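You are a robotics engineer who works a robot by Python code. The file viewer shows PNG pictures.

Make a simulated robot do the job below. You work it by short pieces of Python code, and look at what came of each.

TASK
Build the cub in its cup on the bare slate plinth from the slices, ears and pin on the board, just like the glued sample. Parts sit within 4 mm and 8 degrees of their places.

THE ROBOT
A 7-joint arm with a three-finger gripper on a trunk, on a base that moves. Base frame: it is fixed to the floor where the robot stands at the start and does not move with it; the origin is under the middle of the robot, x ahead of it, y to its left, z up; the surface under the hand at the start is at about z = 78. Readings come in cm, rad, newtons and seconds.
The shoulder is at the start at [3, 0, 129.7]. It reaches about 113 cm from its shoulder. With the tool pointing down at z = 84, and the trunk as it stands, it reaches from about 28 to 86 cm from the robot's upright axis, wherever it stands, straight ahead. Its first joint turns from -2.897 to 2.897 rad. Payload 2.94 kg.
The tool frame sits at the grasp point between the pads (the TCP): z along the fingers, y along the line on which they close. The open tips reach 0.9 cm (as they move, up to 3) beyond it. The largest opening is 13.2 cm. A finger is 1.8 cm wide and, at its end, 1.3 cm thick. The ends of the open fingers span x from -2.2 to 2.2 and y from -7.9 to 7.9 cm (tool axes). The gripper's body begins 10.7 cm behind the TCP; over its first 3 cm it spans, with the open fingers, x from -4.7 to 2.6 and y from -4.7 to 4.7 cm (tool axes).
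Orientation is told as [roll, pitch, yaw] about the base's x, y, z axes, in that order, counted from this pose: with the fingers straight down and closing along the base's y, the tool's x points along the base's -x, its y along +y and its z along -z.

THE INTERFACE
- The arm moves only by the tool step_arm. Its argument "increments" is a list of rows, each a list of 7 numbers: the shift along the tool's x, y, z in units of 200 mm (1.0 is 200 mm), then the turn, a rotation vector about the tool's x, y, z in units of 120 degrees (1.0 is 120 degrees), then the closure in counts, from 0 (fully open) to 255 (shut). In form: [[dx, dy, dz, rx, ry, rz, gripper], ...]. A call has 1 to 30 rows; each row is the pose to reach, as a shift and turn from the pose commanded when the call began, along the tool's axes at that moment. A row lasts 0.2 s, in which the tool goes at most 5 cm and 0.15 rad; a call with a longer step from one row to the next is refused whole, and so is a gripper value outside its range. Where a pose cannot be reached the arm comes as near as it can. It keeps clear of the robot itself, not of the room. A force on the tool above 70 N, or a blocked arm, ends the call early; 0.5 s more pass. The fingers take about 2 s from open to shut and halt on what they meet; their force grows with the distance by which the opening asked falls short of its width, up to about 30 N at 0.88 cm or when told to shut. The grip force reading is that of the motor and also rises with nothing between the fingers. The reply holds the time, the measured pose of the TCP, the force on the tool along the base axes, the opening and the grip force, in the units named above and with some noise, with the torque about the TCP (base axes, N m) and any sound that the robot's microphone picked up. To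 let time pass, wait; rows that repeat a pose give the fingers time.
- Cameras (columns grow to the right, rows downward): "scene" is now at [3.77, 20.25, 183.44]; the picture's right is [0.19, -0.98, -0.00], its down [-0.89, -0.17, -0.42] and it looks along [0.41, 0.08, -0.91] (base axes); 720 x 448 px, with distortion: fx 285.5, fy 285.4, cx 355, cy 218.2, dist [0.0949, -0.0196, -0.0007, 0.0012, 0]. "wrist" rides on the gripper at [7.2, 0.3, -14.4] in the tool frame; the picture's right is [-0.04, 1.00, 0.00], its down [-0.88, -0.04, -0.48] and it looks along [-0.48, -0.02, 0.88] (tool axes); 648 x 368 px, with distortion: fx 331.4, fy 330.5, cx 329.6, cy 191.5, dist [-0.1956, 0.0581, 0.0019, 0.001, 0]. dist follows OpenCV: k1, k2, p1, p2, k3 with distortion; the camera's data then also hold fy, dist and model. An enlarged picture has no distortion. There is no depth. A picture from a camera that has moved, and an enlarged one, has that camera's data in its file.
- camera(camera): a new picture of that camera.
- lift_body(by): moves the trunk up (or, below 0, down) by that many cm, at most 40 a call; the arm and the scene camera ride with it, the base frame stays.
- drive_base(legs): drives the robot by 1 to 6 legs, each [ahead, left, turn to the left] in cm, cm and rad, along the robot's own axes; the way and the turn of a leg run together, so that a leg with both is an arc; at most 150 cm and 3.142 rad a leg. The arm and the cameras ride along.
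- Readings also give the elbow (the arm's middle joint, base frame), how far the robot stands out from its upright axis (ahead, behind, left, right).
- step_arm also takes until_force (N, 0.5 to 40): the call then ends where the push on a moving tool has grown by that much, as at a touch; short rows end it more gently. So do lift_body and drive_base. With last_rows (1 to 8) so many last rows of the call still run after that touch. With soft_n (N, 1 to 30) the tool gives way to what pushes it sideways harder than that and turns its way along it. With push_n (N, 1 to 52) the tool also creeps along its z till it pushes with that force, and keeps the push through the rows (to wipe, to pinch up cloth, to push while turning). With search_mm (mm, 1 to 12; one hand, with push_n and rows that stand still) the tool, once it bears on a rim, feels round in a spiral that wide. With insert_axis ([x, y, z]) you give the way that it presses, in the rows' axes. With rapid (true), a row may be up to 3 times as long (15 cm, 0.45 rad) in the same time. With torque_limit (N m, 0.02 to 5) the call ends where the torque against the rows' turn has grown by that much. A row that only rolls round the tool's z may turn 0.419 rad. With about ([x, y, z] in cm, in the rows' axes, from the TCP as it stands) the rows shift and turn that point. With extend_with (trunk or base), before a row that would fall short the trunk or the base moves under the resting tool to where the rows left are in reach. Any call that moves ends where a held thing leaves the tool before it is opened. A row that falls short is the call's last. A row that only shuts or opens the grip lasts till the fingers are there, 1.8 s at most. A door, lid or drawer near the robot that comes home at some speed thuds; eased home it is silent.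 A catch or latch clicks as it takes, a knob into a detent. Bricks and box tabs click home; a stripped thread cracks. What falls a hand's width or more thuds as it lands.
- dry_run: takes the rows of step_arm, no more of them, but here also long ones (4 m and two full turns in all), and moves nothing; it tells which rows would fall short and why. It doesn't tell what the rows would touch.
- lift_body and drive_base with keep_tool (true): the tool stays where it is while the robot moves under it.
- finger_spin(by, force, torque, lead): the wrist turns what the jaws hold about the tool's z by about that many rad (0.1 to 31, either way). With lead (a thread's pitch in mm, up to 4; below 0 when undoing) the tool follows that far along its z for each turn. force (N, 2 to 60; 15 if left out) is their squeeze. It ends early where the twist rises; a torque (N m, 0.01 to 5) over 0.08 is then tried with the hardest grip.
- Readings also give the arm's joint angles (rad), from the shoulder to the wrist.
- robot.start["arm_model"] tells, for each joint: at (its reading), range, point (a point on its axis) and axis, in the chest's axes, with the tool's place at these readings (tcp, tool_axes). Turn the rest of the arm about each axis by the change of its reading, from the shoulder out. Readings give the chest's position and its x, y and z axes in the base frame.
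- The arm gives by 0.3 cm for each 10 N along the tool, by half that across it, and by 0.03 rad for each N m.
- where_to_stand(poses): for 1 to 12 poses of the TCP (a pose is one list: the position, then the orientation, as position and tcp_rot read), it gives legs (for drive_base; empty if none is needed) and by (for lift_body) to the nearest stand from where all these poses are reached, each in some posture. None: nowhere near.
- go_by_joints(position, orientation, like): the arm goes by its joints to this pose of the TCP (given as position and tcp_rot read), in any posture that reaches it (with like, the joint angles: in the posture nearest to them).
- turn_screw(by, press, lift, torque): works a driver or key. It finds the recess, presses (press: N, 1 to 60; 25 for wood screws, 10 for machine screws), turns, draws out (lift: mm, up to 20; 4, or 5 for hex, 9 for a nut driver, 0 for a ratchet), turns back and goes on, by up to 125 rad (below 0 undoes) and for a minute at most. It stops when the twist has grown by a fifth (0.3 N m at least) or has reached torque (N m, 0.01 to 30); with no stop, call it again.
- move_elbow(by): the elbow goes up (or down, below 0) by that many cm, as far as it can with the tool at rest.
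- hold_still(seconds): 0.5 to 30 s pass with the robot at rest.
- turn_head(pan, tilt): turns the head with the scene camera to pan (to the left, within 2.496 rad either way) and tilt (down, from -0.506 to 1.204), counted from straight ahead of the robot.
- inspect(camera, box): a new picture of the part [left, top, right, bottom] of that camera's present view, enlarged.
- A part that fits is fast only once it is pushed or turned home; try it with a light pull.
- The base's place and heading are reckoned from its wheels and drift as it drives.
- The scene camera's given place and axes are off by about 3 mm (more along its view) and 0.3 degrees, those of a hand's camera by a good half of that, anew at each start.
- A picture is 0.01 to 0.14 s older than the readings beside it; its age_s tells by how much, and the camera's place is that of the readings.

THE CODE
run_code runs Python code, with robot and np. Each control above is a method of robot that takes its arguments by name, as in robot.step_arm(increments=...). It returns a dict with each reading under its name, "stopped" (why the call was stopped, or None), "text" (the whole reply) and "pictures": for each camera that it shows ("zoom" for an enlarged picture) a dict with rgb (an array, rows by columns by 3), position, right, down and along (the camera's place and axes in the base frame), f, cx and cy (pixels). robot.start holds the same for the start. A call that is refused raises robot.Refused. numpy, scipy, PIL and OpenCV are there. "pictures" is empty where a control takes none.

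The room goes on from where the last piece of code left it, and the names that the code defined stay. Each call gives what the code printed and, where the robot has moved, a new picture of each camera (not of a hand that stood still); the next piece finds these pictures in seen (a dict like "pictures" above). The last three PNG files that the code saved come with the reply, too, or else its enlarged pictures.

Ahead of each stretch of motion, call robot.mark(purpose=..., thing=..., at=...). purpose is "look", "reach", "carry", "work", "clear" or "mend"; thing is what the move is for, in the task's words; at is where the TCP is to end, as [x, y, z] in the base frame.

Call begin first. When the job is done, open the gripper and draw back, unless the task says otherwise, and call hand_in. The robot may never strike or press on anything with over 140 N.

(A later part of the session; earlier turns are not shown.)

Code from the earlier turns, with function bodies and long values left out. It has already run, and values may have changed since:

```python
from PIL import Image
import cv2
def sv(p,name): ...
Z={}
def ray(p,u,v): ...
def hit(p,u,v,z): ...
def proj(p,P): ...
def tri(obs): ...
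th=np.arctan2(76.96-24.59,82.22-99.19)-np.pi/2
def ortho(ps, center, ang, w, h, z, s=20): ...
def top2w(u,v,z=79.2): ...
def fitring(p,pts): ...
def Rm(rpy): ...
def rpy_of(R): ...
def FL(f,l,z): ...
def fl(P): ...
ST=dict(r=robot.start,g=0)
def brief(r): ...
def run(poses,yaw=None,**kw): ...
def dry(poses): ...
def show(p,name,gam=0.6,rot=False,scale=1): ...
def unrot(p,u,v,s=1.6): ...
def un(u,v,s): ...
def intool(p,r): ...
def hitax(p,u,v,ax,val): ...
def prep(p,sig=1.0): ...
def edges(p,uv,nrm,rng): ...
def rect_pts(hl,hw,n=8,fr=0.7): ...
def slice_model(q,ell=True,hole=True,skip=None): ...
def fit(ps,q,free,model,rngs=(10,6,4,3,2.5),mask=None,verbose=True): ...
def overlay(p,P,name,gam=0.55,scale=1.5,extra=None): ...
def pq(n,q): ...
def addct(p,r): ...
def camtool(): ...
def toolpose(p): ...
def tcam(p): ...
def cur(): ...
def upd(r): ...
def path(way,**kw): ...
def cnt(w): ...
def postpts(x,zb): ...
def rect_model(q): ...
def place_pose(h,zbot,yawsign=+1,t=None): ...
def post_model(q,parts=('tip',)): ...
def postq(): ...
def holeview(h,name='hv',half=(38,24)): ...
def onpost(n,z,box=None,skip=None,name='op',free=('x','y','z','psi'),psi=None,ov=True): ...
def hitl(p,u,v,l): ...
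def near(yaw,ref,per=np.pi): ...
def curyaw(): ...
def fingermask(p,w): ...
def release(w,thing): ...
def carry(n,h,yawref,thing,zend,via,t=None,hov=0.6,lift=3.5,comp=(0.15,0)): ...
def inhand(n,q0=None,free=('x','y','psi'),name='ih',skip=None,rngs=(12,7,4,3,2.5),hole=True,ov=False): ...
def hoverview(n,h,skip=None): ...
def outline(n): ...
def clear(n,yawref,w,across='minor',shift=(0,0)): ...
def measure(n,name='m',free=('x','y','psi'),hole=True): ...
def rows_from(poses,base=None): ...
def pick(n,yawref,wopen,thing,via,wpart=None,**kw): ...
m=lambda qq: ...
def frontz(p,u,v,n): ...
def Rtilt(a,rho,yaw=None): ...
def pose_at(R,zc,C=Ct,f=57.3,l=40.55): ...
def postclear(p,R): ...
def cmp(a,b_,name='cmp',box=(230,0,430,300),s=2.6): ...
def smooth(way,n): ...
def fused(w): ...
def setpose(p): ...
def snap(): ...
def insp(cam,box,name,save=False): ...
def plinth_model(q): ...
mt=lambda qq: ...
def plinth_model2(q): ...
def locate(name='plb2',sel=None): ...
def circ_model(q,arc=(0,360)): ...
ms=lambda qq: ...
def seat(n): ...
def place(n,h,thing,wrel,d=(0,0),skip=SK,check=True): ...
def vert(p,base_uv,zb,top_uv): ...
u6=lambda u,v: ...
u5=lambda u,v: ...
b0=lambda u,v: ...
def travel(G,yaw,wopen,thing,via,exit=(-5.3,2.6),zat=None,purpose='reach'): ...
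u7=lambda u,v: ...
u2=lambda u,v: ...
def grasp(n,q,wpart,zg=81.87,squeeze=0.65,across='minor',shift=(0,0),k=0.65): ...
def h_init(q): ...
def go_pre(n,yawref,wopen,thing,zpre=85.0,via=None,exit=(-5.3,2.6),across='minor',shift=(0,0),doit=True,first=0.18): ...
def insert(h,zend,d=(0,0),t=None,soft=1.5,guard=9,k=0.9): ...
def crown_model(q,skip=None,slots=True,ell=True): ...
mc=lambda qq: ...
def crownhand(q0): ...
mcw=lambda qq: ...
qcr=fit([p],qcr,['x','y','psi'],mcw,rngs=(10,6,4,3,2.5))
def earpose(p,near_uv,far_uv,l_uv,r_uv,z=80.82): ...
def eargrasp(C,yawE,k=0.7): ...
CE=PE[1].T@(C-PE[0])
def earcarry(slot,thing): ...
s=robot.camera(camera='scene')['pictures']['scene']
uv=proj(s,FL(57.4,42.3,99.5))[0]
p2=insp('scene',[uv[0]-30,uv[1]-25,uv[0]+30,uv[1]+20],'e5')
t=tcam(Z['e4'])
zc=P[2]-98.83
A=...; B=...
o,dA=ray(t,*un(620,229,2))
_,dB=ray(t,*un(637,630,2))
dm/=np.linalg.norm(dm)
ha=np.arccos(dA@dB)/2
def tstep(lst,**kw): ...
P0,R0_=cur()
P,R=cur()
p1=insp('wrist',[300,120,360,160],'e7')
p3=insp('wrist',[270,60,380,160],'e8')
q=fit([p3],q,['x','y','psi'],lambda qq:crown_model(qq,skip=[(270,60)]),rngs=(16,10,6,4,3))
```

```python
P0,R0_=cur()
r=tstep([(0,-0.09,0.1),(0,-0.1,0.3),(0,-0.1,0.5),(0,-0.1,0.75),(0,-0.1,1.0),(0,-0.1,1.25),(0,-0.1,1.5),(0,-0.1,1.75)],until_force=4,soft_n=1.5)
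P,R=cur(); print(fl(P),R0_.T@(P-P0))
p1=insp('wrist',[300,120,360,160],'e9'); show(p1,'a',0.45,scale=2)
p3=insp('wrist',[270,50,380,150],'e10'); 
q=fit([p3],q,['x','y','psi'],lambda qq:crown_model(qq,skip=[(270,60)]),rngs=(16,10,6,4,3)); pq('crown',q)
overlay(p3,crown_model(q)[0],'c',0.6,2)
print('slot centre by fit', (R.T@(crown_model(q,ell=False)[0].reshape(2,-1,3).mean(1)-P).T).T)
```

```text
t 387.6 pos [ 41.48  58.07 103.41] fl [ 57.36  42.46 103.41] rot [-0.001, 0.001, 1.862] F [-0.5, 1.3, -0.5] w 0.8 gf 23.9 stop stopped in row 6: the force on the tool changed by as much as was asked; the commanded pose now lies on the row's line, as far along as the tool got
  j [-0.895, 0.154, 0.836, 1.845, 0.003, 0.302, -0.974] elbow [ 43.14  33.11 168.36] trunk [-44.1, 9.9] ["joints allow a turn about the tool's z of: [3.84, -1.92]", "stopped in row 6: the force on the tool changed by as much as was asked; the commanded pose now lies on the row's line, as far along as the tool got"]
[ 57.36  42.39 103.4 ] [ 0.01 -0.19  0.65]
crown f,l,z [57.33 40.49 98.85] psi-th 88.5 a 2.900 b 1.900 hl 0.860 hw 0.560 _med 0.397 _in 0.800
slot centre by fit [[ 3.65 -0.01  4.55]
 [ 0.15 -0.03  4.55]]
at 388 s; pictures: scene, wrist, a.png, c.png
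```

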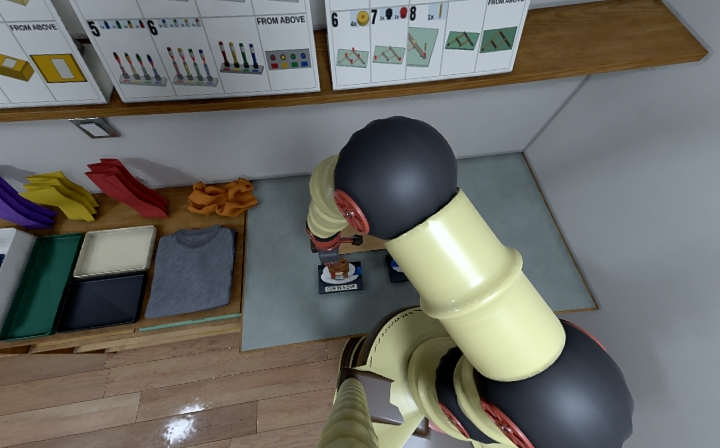

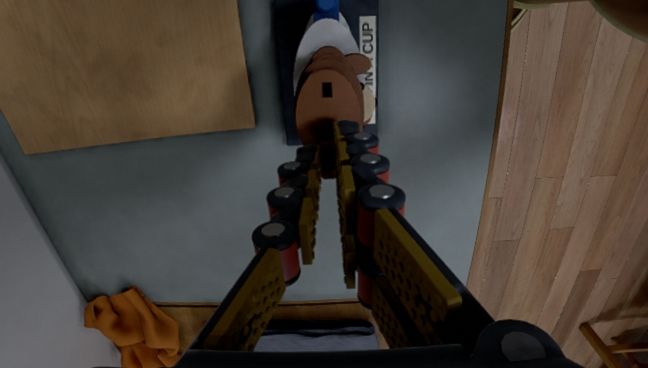

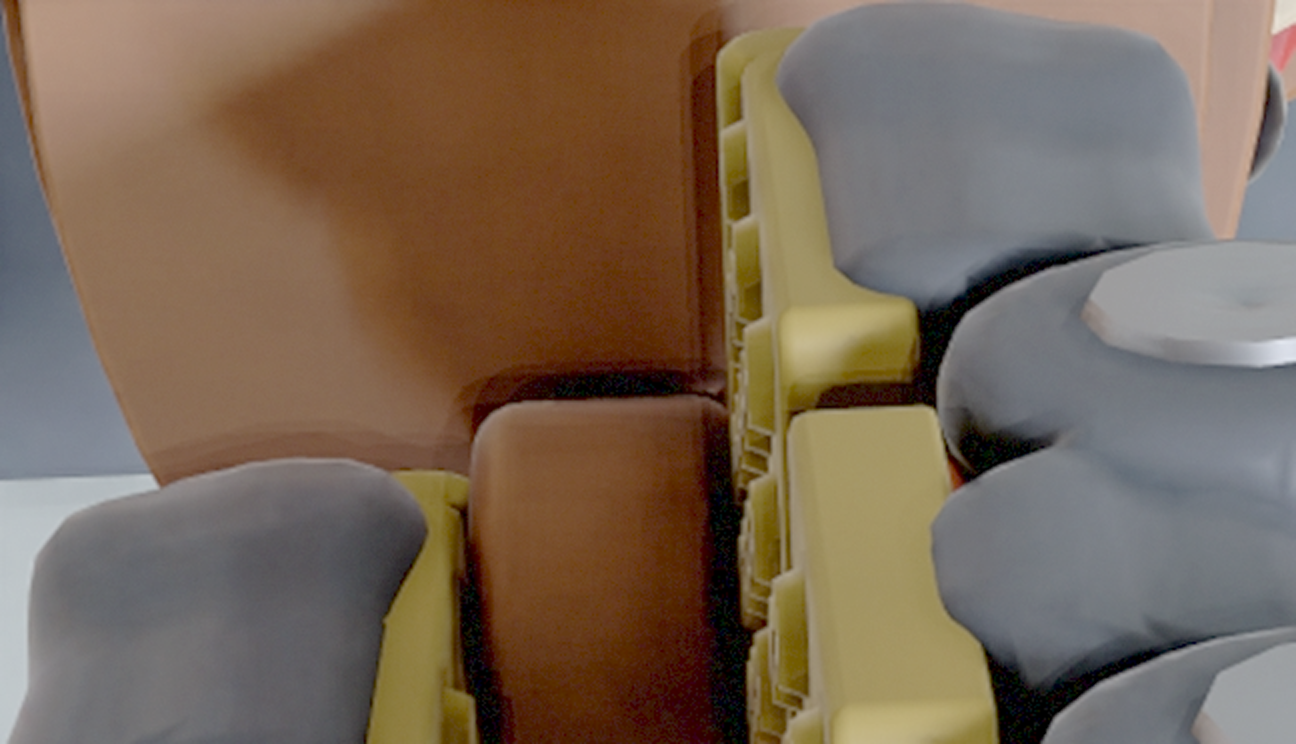

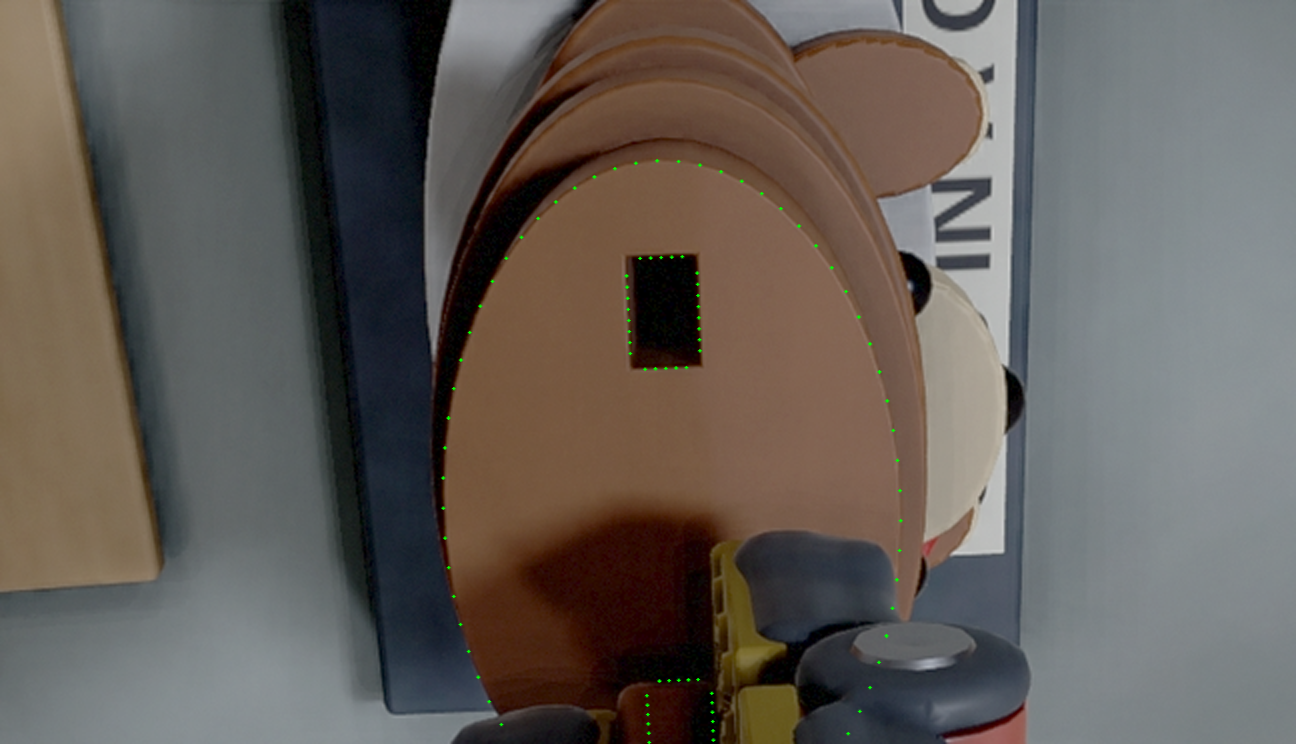

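```python
ims=[insp('wrist',[315,132,345,150],'e11')['rgb'].astype(float) for _ in range(6)]
m=np.mean(ims,0); im=np.clip((m/90.)**0.55,0,1)*255
Image.fromarray(cv2.resize(im.astype(np.uint8),None,fx=2,fy=2,interpolation=cv2.INTER_CUBIC)).save('a.png')
s=robot.camera(camera='scene')['pictures']['scene']
uv=proj(s,FL(57.4,42.3,99.5))[0]
p2=insp('scene',[uv[0]-20,uv[1]-15,uv[0]+20,uv[1]+10],'e5'); show(p2,'b',0.6,scale=2)
print(ST['r']['text'])
```

```text
time: 387.6
position: [41.48, 58.07, 103.41]
tcp_rot: [-0.001, 0.001, 1.862]
wrist_force: [-0.5, 1.3, -0.5]
wrist_torque: [0.04, 0.04, 0.01]
gripper_width: 0.8
grip_force: 23.9
joint angles: [-0.895, 0.154, 0.836, 1.845, 0.003, 0.302, -0.974]
elbow: [30.83, 44.8, 168.36]
joints allow a turn about the tool's z of: [3.84, -1.92]
trunk travel left (down, up): [-44.1, 9.9]
robot x, y, heading: [12.61, 25.92, -0.003]
stands out: [35.2, 28.0, 38.8, 27.0]
chest position: [12.93, 26.33, 137.63]
chest axes: [[1.0, -0.0041, -0.0025], [0.0041, 1.0, -0.0038], [0.0026, 0.0038, 1.0]]
head pan, tilt: [0.194, 1.136]
stopped in row 6: the force on the tool changed by as much as was asked; the commanded pose now lies on the row's line, as far along as the tool got
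at 388 s; pictures: a.png, b.png
```

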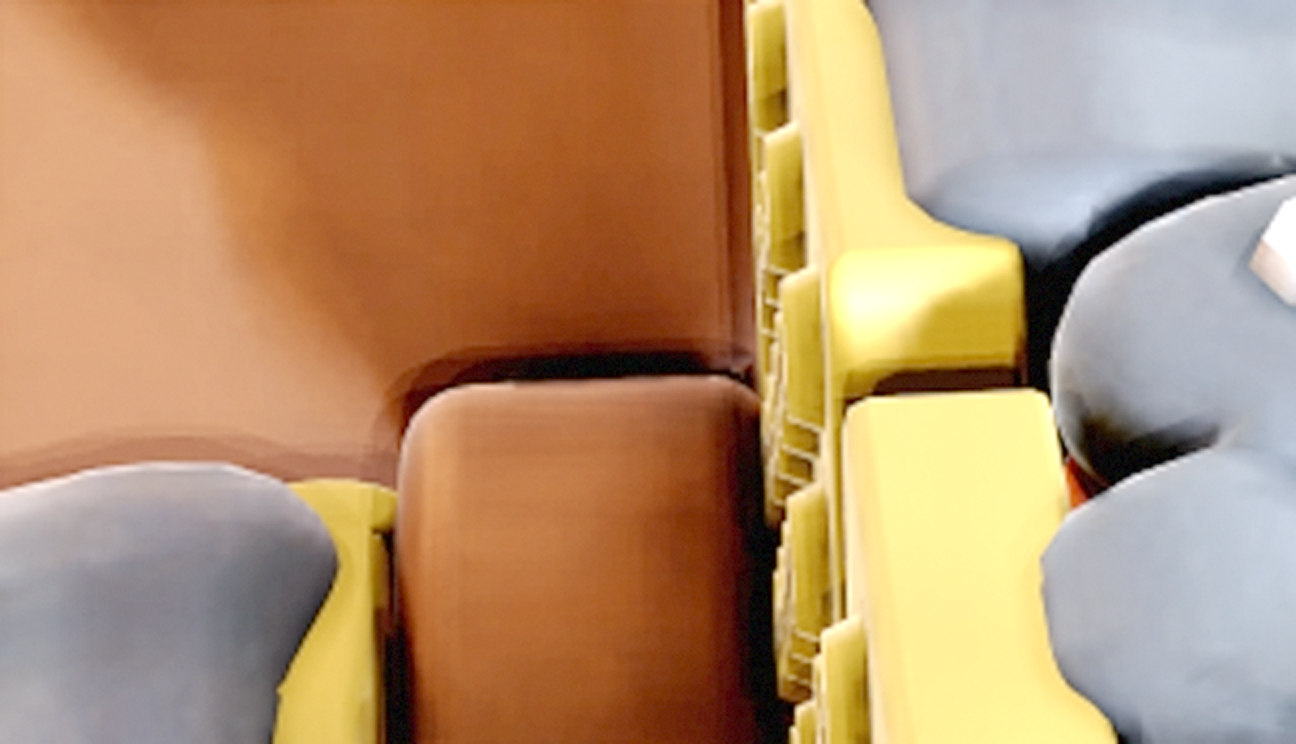

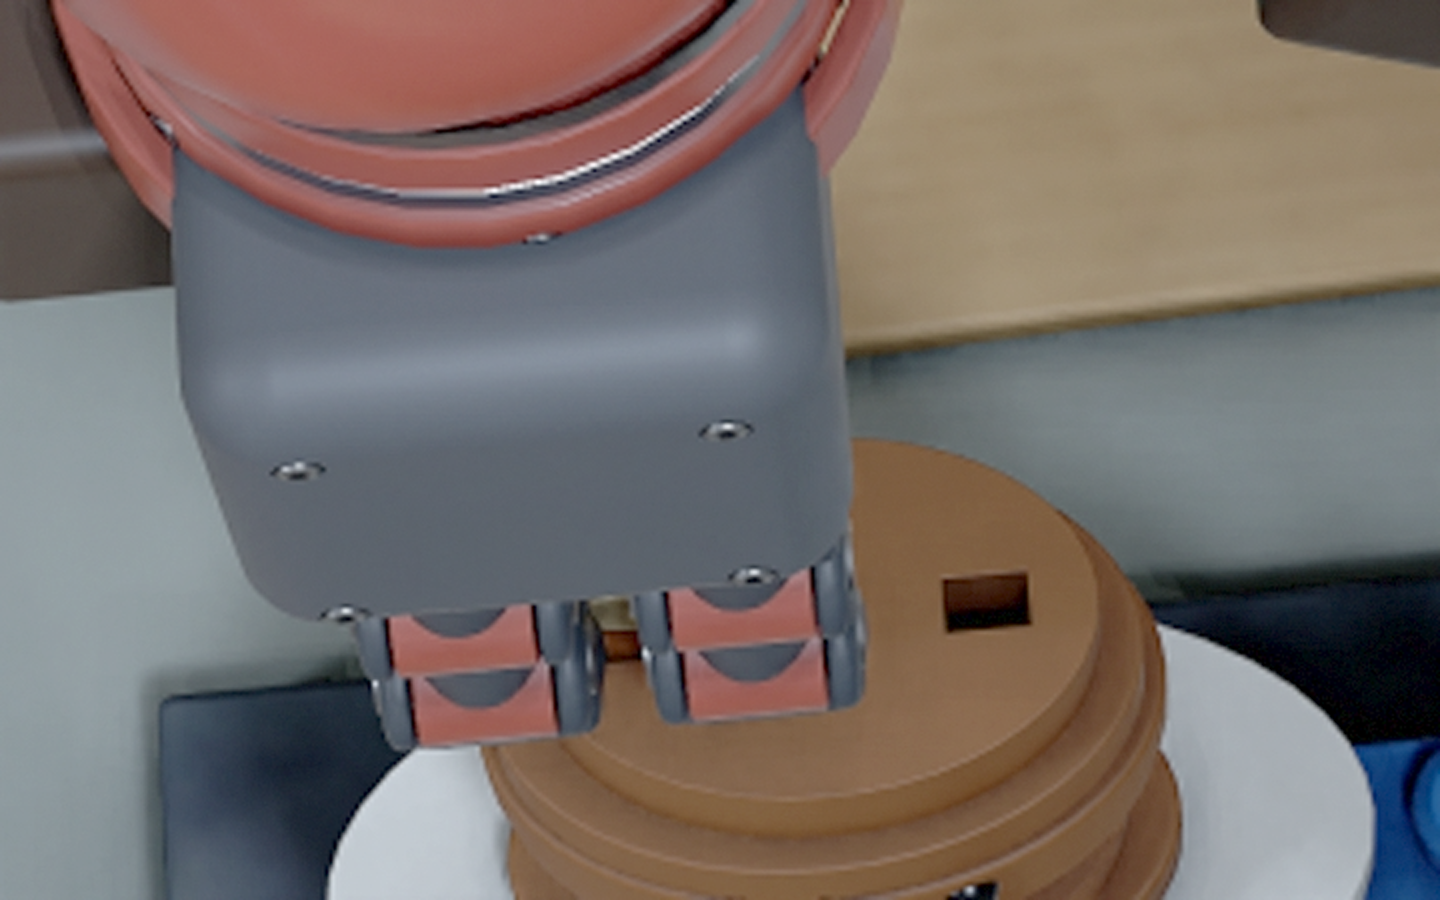

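```python
P0,R0_=cur()
robot.mark(purpose='work',thing='left ear',at=[float(P0[0]),float(P0[1]),102.6])
r=tstep([(-0.04,0,0.1),(-0.04,0,0.3),(-0.04,0,0.5),(-0.04,0,0.7),(-0.04,0,0.9),(-0.04,0,1.1),(-0.04,0,1.3)],until_force=6,soft_n=1)
P,R=cur(); print(fl(P),R0_.T@(P-P0), r['wrist_torque'])
p1=insp('wrist',[300,120,360,160],'e9'); show(p1,'a',0.45,scale=2)
p3=insp('wrist',[270,50,380,150],'e10'); 
q=fit([p3],q,['x','y','psi'],lambda qq:crown_model(qq,skip=[(270,60)]),rngs=(16,10,6,4,3)); pq('crown',q)
overlay(p3,crown_model(q)[0],'c',0.6,2)
print('slot centre by fit', (R.T@(crown_model(q,ell=False)[0].reshape(2,-1,3).mean(1)-P).T).T)
```

```text
t 389.6 pos [ 41.53  58.11 102.29] fl [ 57.42  42.48 102.29] rot [0.001, 0.003, 1.862] F [-1.4, -0.5, 0.7] w 0.8 gf 23.9 stop stopped in row 7: the force on the tool changed by as much as was asked; the commanded pose now lies on the row's line, as far along as the tool got
  j [-0.897, 0.176, 0.846, 1.831, 0.002, 0.288, -0.972] elbow [ 43.59  33.35 167.85] trunk [-44.1, 9.9] ["joints allow a turn about the tool's z of: [3.84, -1.92]", "stopped in row 7: the force on the tool changed by as much as was asked; the commanded pose now lies on the row's line, as far along as the tool got"]
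[ 57.44  42.42 102.32] [-0.03 -0.08  1.08] [0.0, 0.08, 0.01]
crown f,l,z [57.4  40.5  98.85] psi-th 87.7 a 2.900 b 1.900 hl 0.860 hw 0.560 _med 0.456 _in 0.735
slot centre by fit [[ 3.66  0.02  3.48]
 [ 0.16 -0.05  3.47]]
at 390 s; pictures: scene, wrist, a.png, c.png
```

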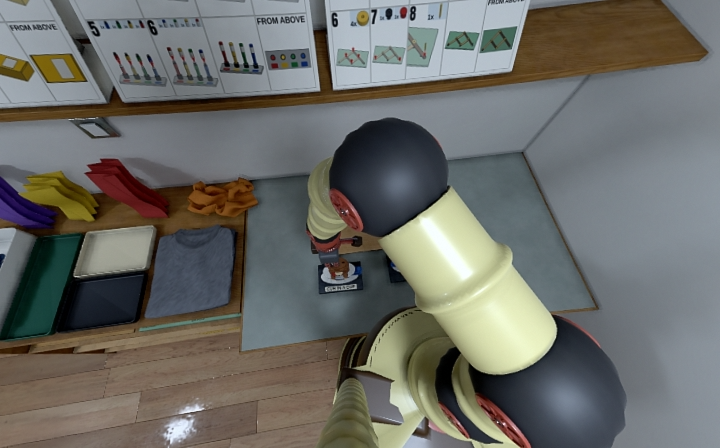

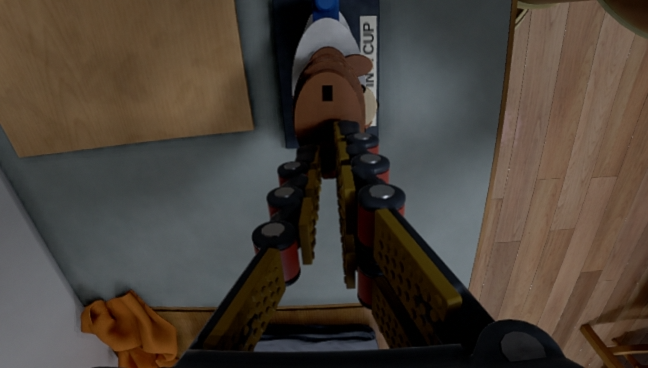

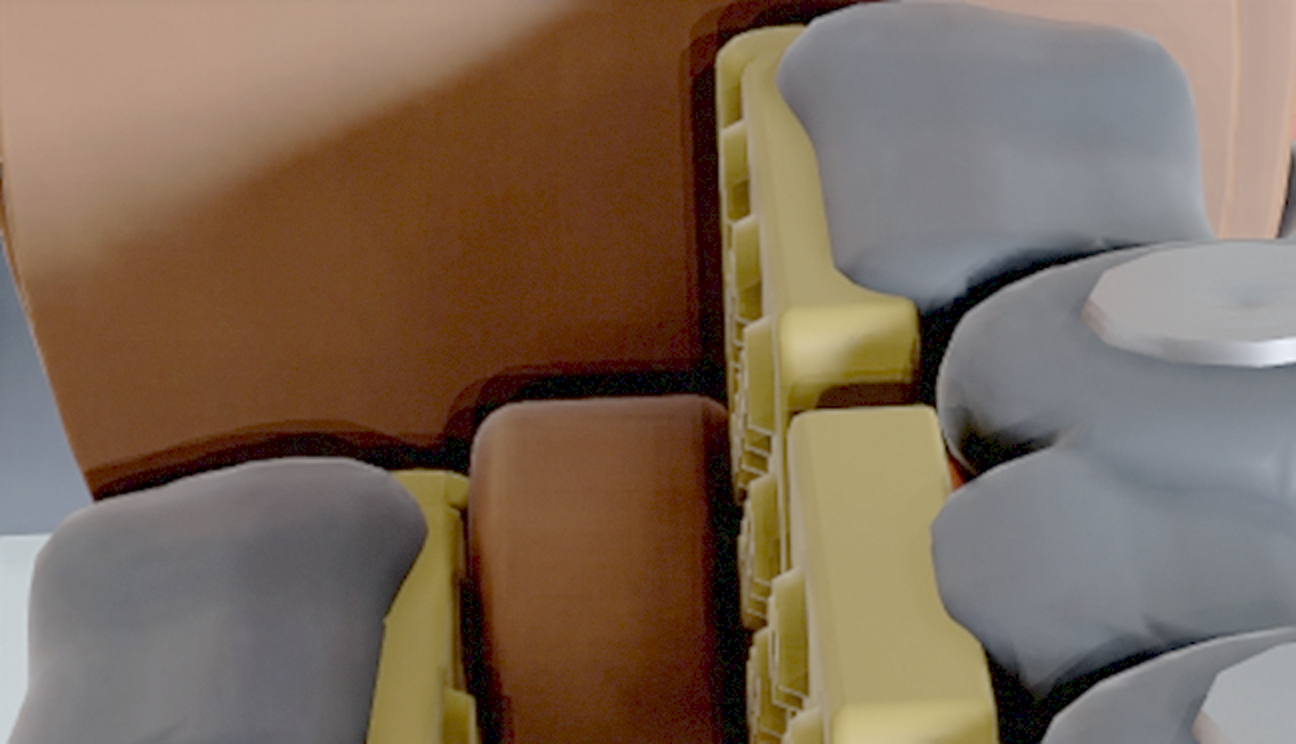

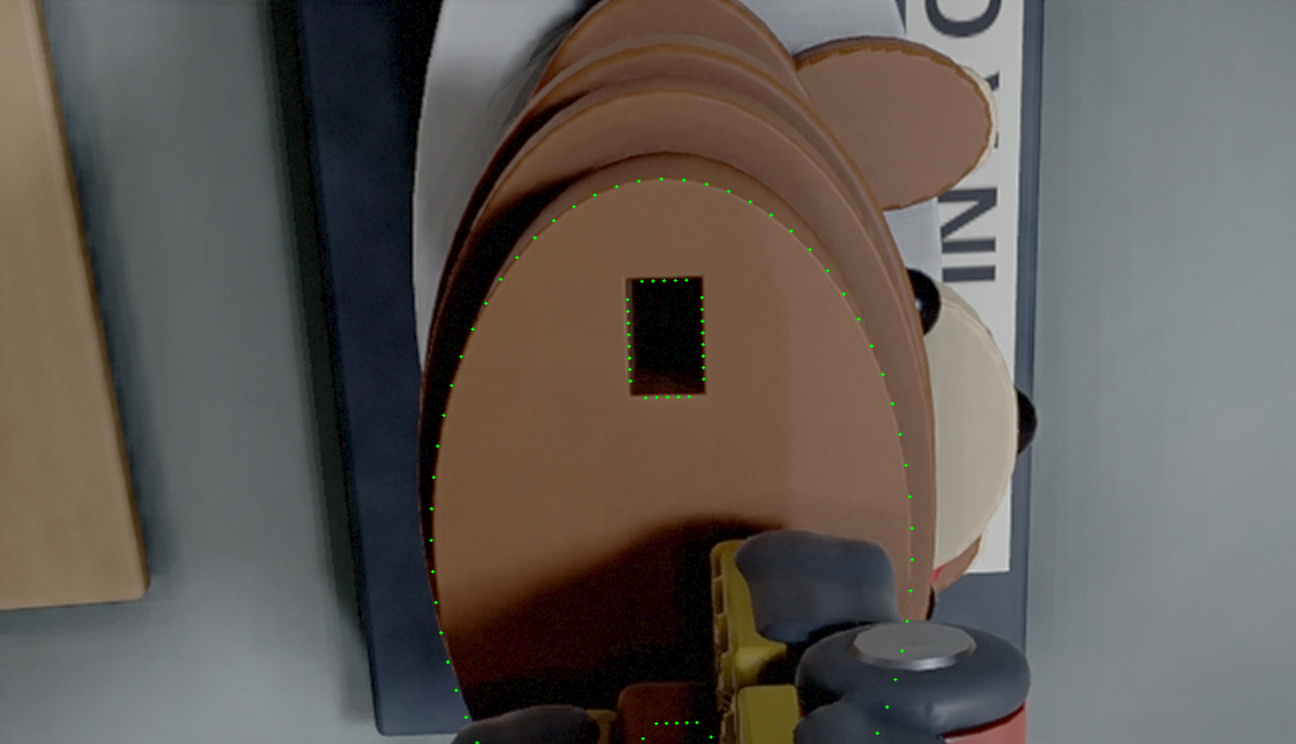

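```python
P,R=cur(); robot.mark(purpose='clear',thing='left ear',at=[float(P[0]),float(P[1]),float(P[2]+3.6)])
r=upd(robot.step_arm(increments=[[0,0,0,0,0,0,int(cnt(2.6))]])); ST['g']=int(cnt(2.6)); brief(r)
p1=insp('wrist',[270,90,380,200],'e12'); show(p1,'a',0.5,scale=2)
```

```text
t 390.6 pos [ 41.55  58.13 102.41] fl [ 57.45  42.49 102.41] rot [0.003, 0.002, 1.861] F [0.2, 0.9, 1.2] w 2.6 gf 0.0 stop None
  j [-0.897, 0.176, 0.846, 1.829, 0.002, 0.288, -0.97] elbow [ 43.59  33.35 167.85] trunk [-44.1, 9.9] ['mean force: [-0.94, -0.18, 0.24]', "joints allow a turn about the tool's z of: [3.84, -1.92]"]
at 391 s; pictures: scene, wrist, a.png
```

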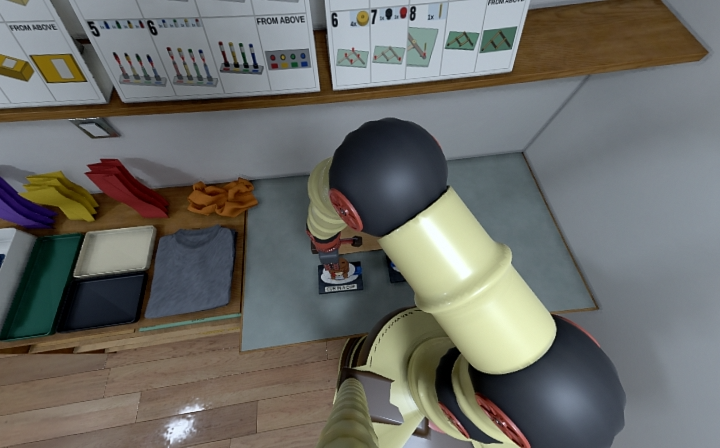

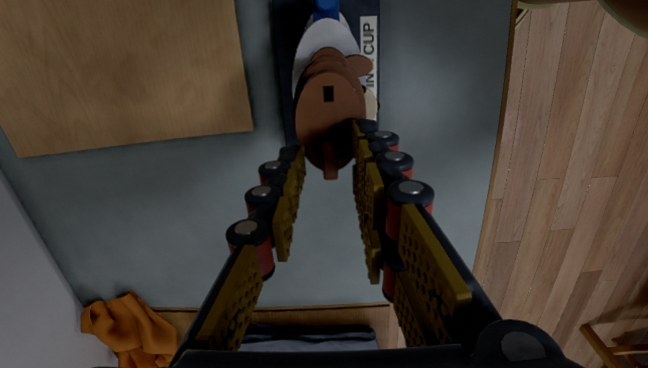

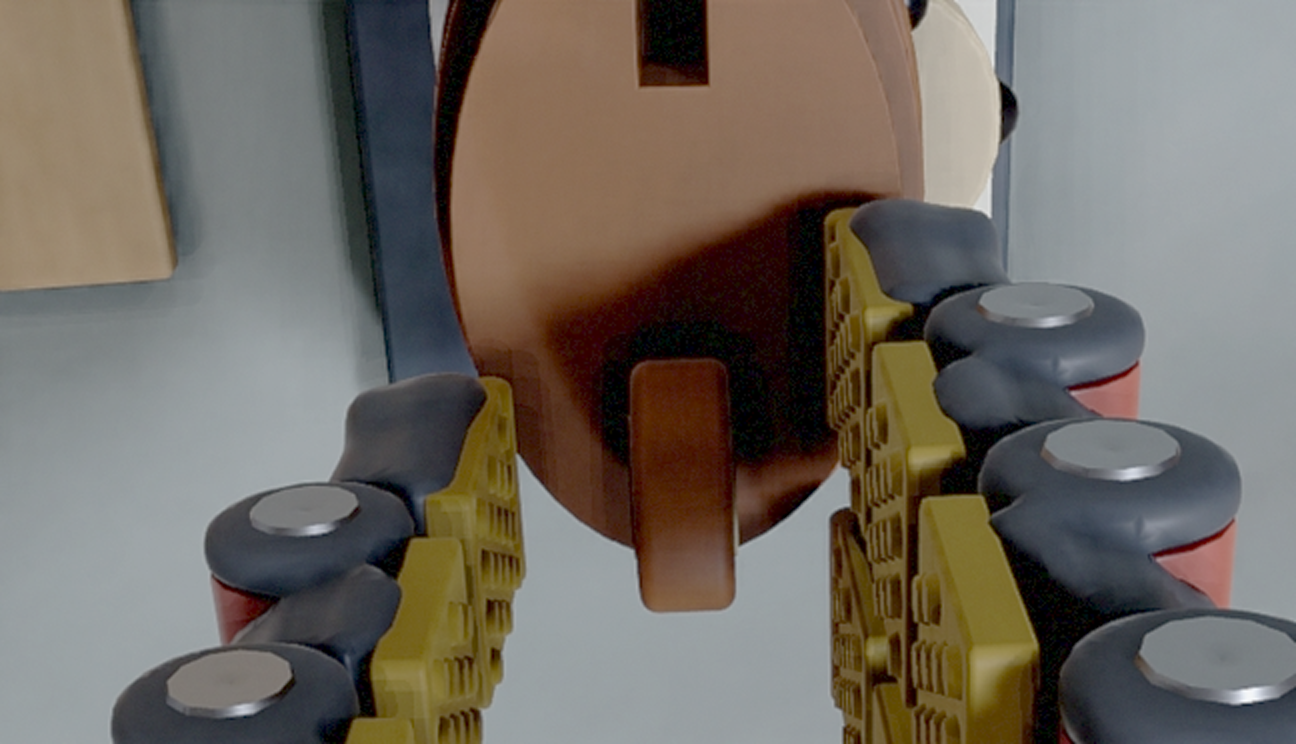

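```python
r=travel(FL(95.5,-4.12,85.9),th+np.pi/2,2.6,'right ear',via=[(FL(62,38,106.3),0.2),(FL(70,28,102.5),0.35),(FL(80.5,14,93.5),0.6),(FL(92,-1,88),0.95)],exit=(-0.2,3.6),zat=83.45)
if r is not None:
    pe=insp('wrist',[285,70,375,170],'er'); show(pe,'a',0.6,scale=2)
    s=robot.camera(camera='scene')['pictures']['scene']
    uv=proj(s,FL(57.4,40.6,92))[0]
    p2=insp('scene',[uv[0]-35,uv[1]-28,uv[0]+35,uv[1]+22],'e5'); show(p2,'b',0.6,scale=2)
```

```text
t 394.9 pos [91.76 25.69 85.91] fl [95.21 -3.85 85.91] rot [0.005, -0.004, 1.881] F [0.0, 0.1, 0.1] w 2.6 gf 0.0 stop None
  j [-0.002, 1.244, 0.384, 0.717, 0.002, 0.792, -1.887] elbow [ 64.16   6.52 139.36] trunk [-44.1, 9.9] ["joints allow a turn about the tool's z of: [4.887, -1.047]"]
err [-0.28  0.22  0.04]
at 395 s; pictures: scene, wrist, a.png, b.png
```

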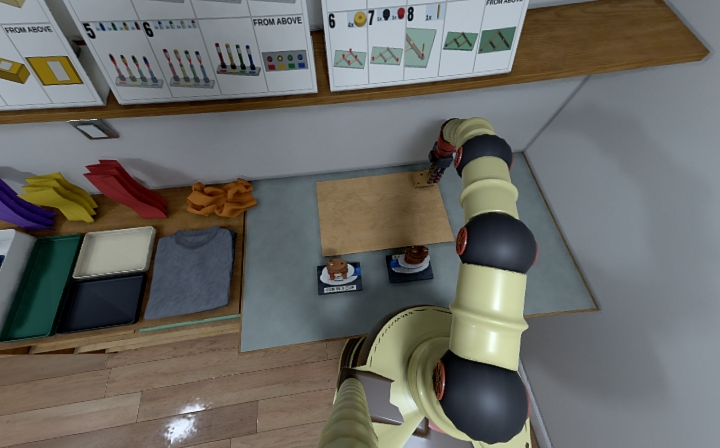

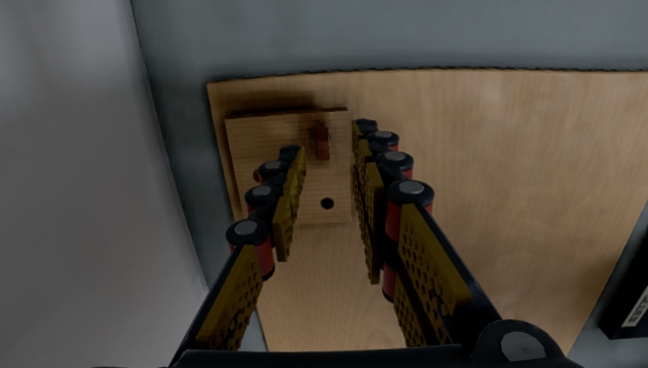

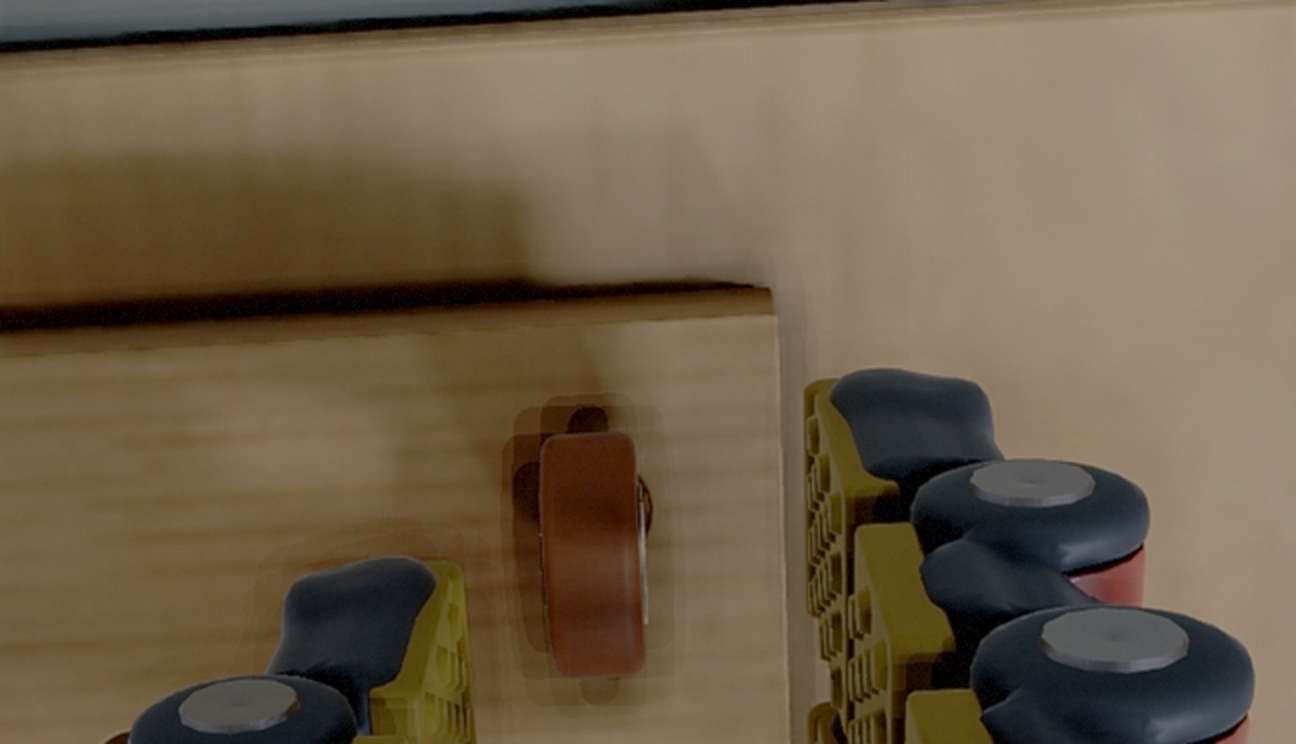

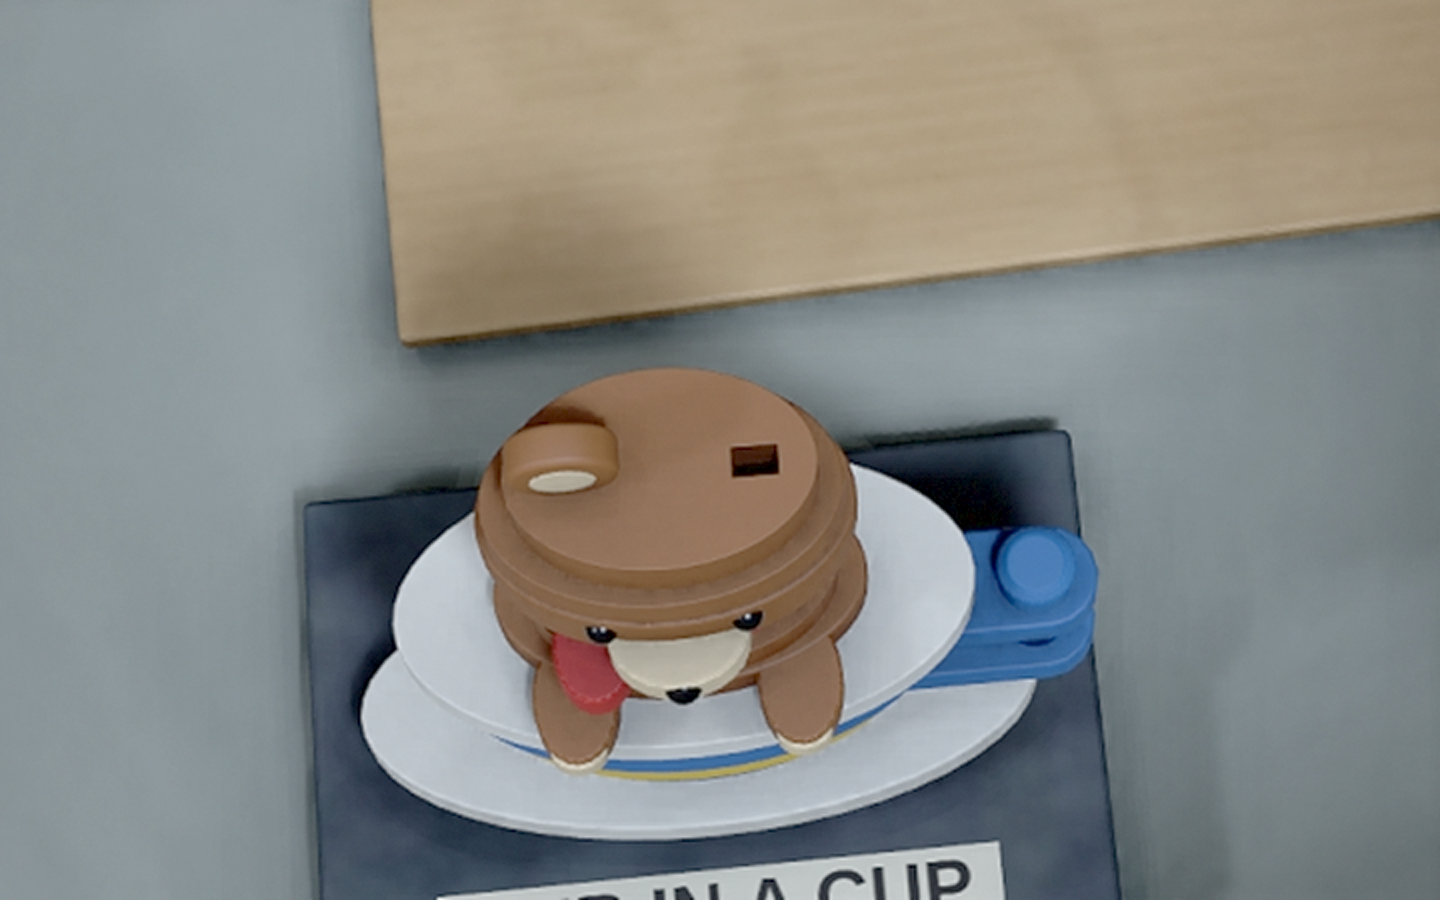

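```python
u_=lambda u,v:un(u,v,2)
C,yawE=earpose(pe,u_(587,433),u_(601,677),u_(545,555),u_(640,552))
p2=insp('scene',[400,160,460,200],'h'); show(p2,'a',0.6,scale=2)
p3=insp('wrist',[210,90,390,240],'h2'); show(p3,'b',0.5,scale=2)
s=robot.camera(camera='scene')['pictures']['scene']
uv=proj(s,FL(58.3,12.4,92))[0]
p4=insp('scene',[uv[0]-35,uv[1]-28,uv[0]+35,uv[1]+22],'smp'); show(p4,'c',0.5,scale=2)
print(fl(cur()[0]))
```

```text
ear centre [95.65 -4.08 80.82] r 1.050 thick 0.788 yaw-th 89.8
[95.22 -3.9  85.94]
at 395 s; pictures: a.png, b.png, c.png
```

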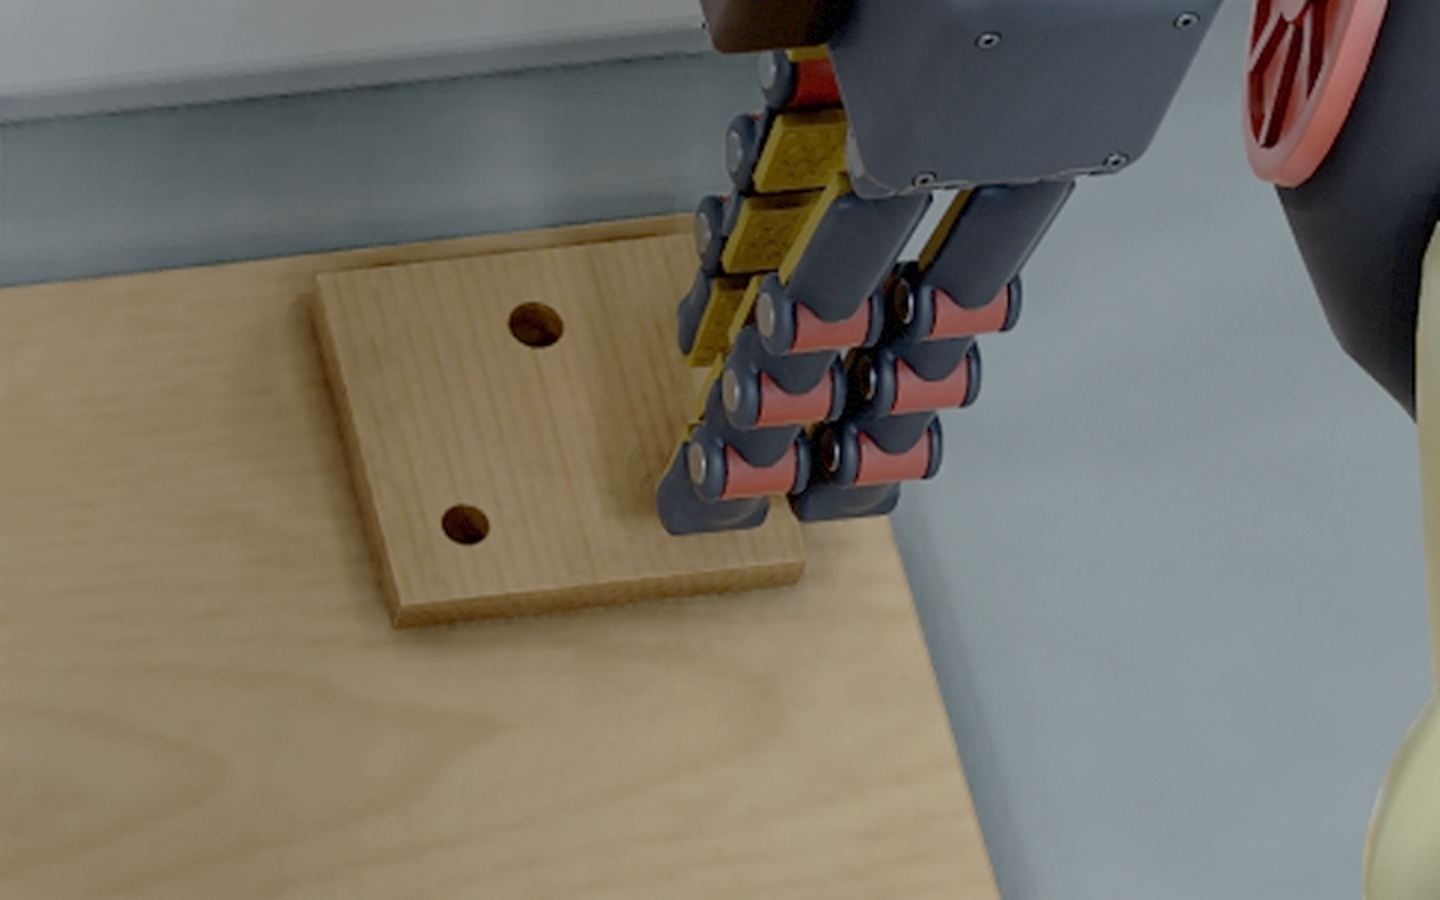

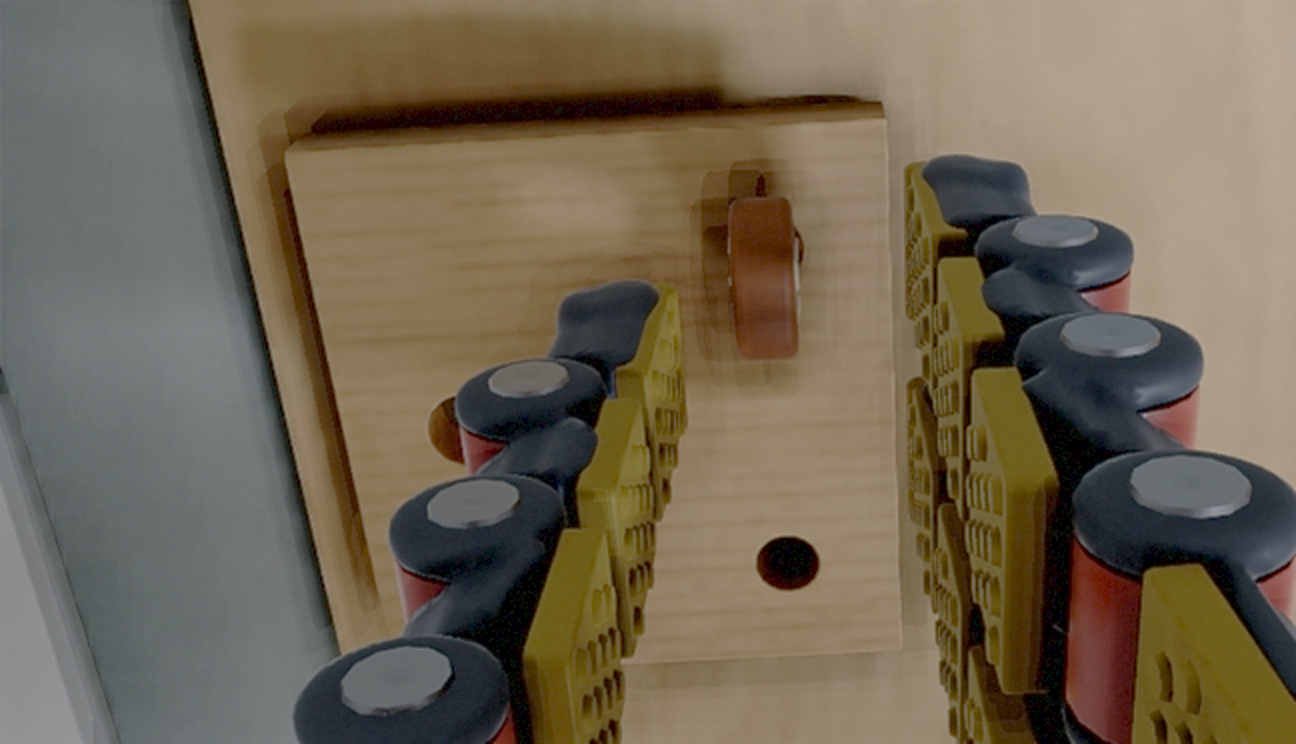

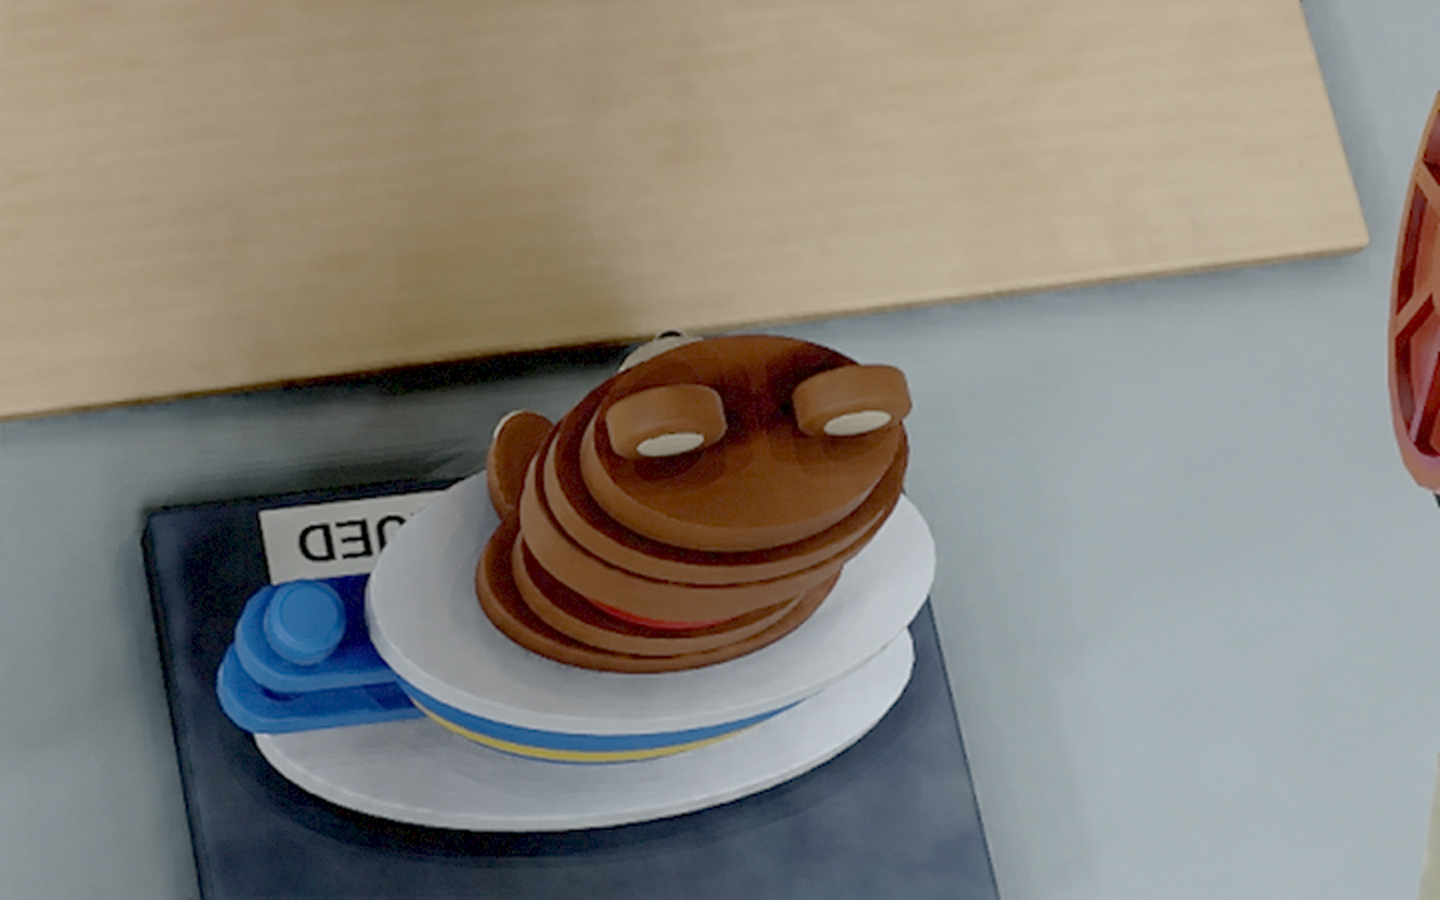

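```python
P,R=cur(); Rg=Rm([0,0,yawE]); G=FL(95.5,-4.22,83.45); g=ST['g']
poses=[(np.r_[P[:2]+a*(G-P)[:2],P[2]+b_*(G[2]-P[2])],Rg,g) for a,b_ in ((0.7,0.12),(1,0.35),(1,0.62),(1,0.85),(1,1))]+[(G,Rg,cnt(0.25))]
r=run(poses,yawE,until_force=6); P,R=cur(); CE=R.T@(C-P); print(fl(P),CE)
pe2=insp('wrist',[285,120,375,190],'er2'); show(pe2,'a',0.45,scale=2)
```

```text
t 397.3 pos [92.33 25.26 83.45] fl [95.62 -4.43 83.45] rot [0.0, 0.001, 1.881] F [0.1, 0.2, 0.4] w 0.81 gf 15.1 stop None
  j [0.003, 1.323, 0.356, 0.66, 0.002, 0.792, -1.888] elbow [ 63.96   5.83 136.65] trunk [-44.1, 9.9] ["joints allow a turn about the tool's z of: [4.887, -1.047]"]
[95.67 -4.45 83.47] [-0.38  0.02  2.65]
at 397 s; pictures: scene, wrist, a.png
```

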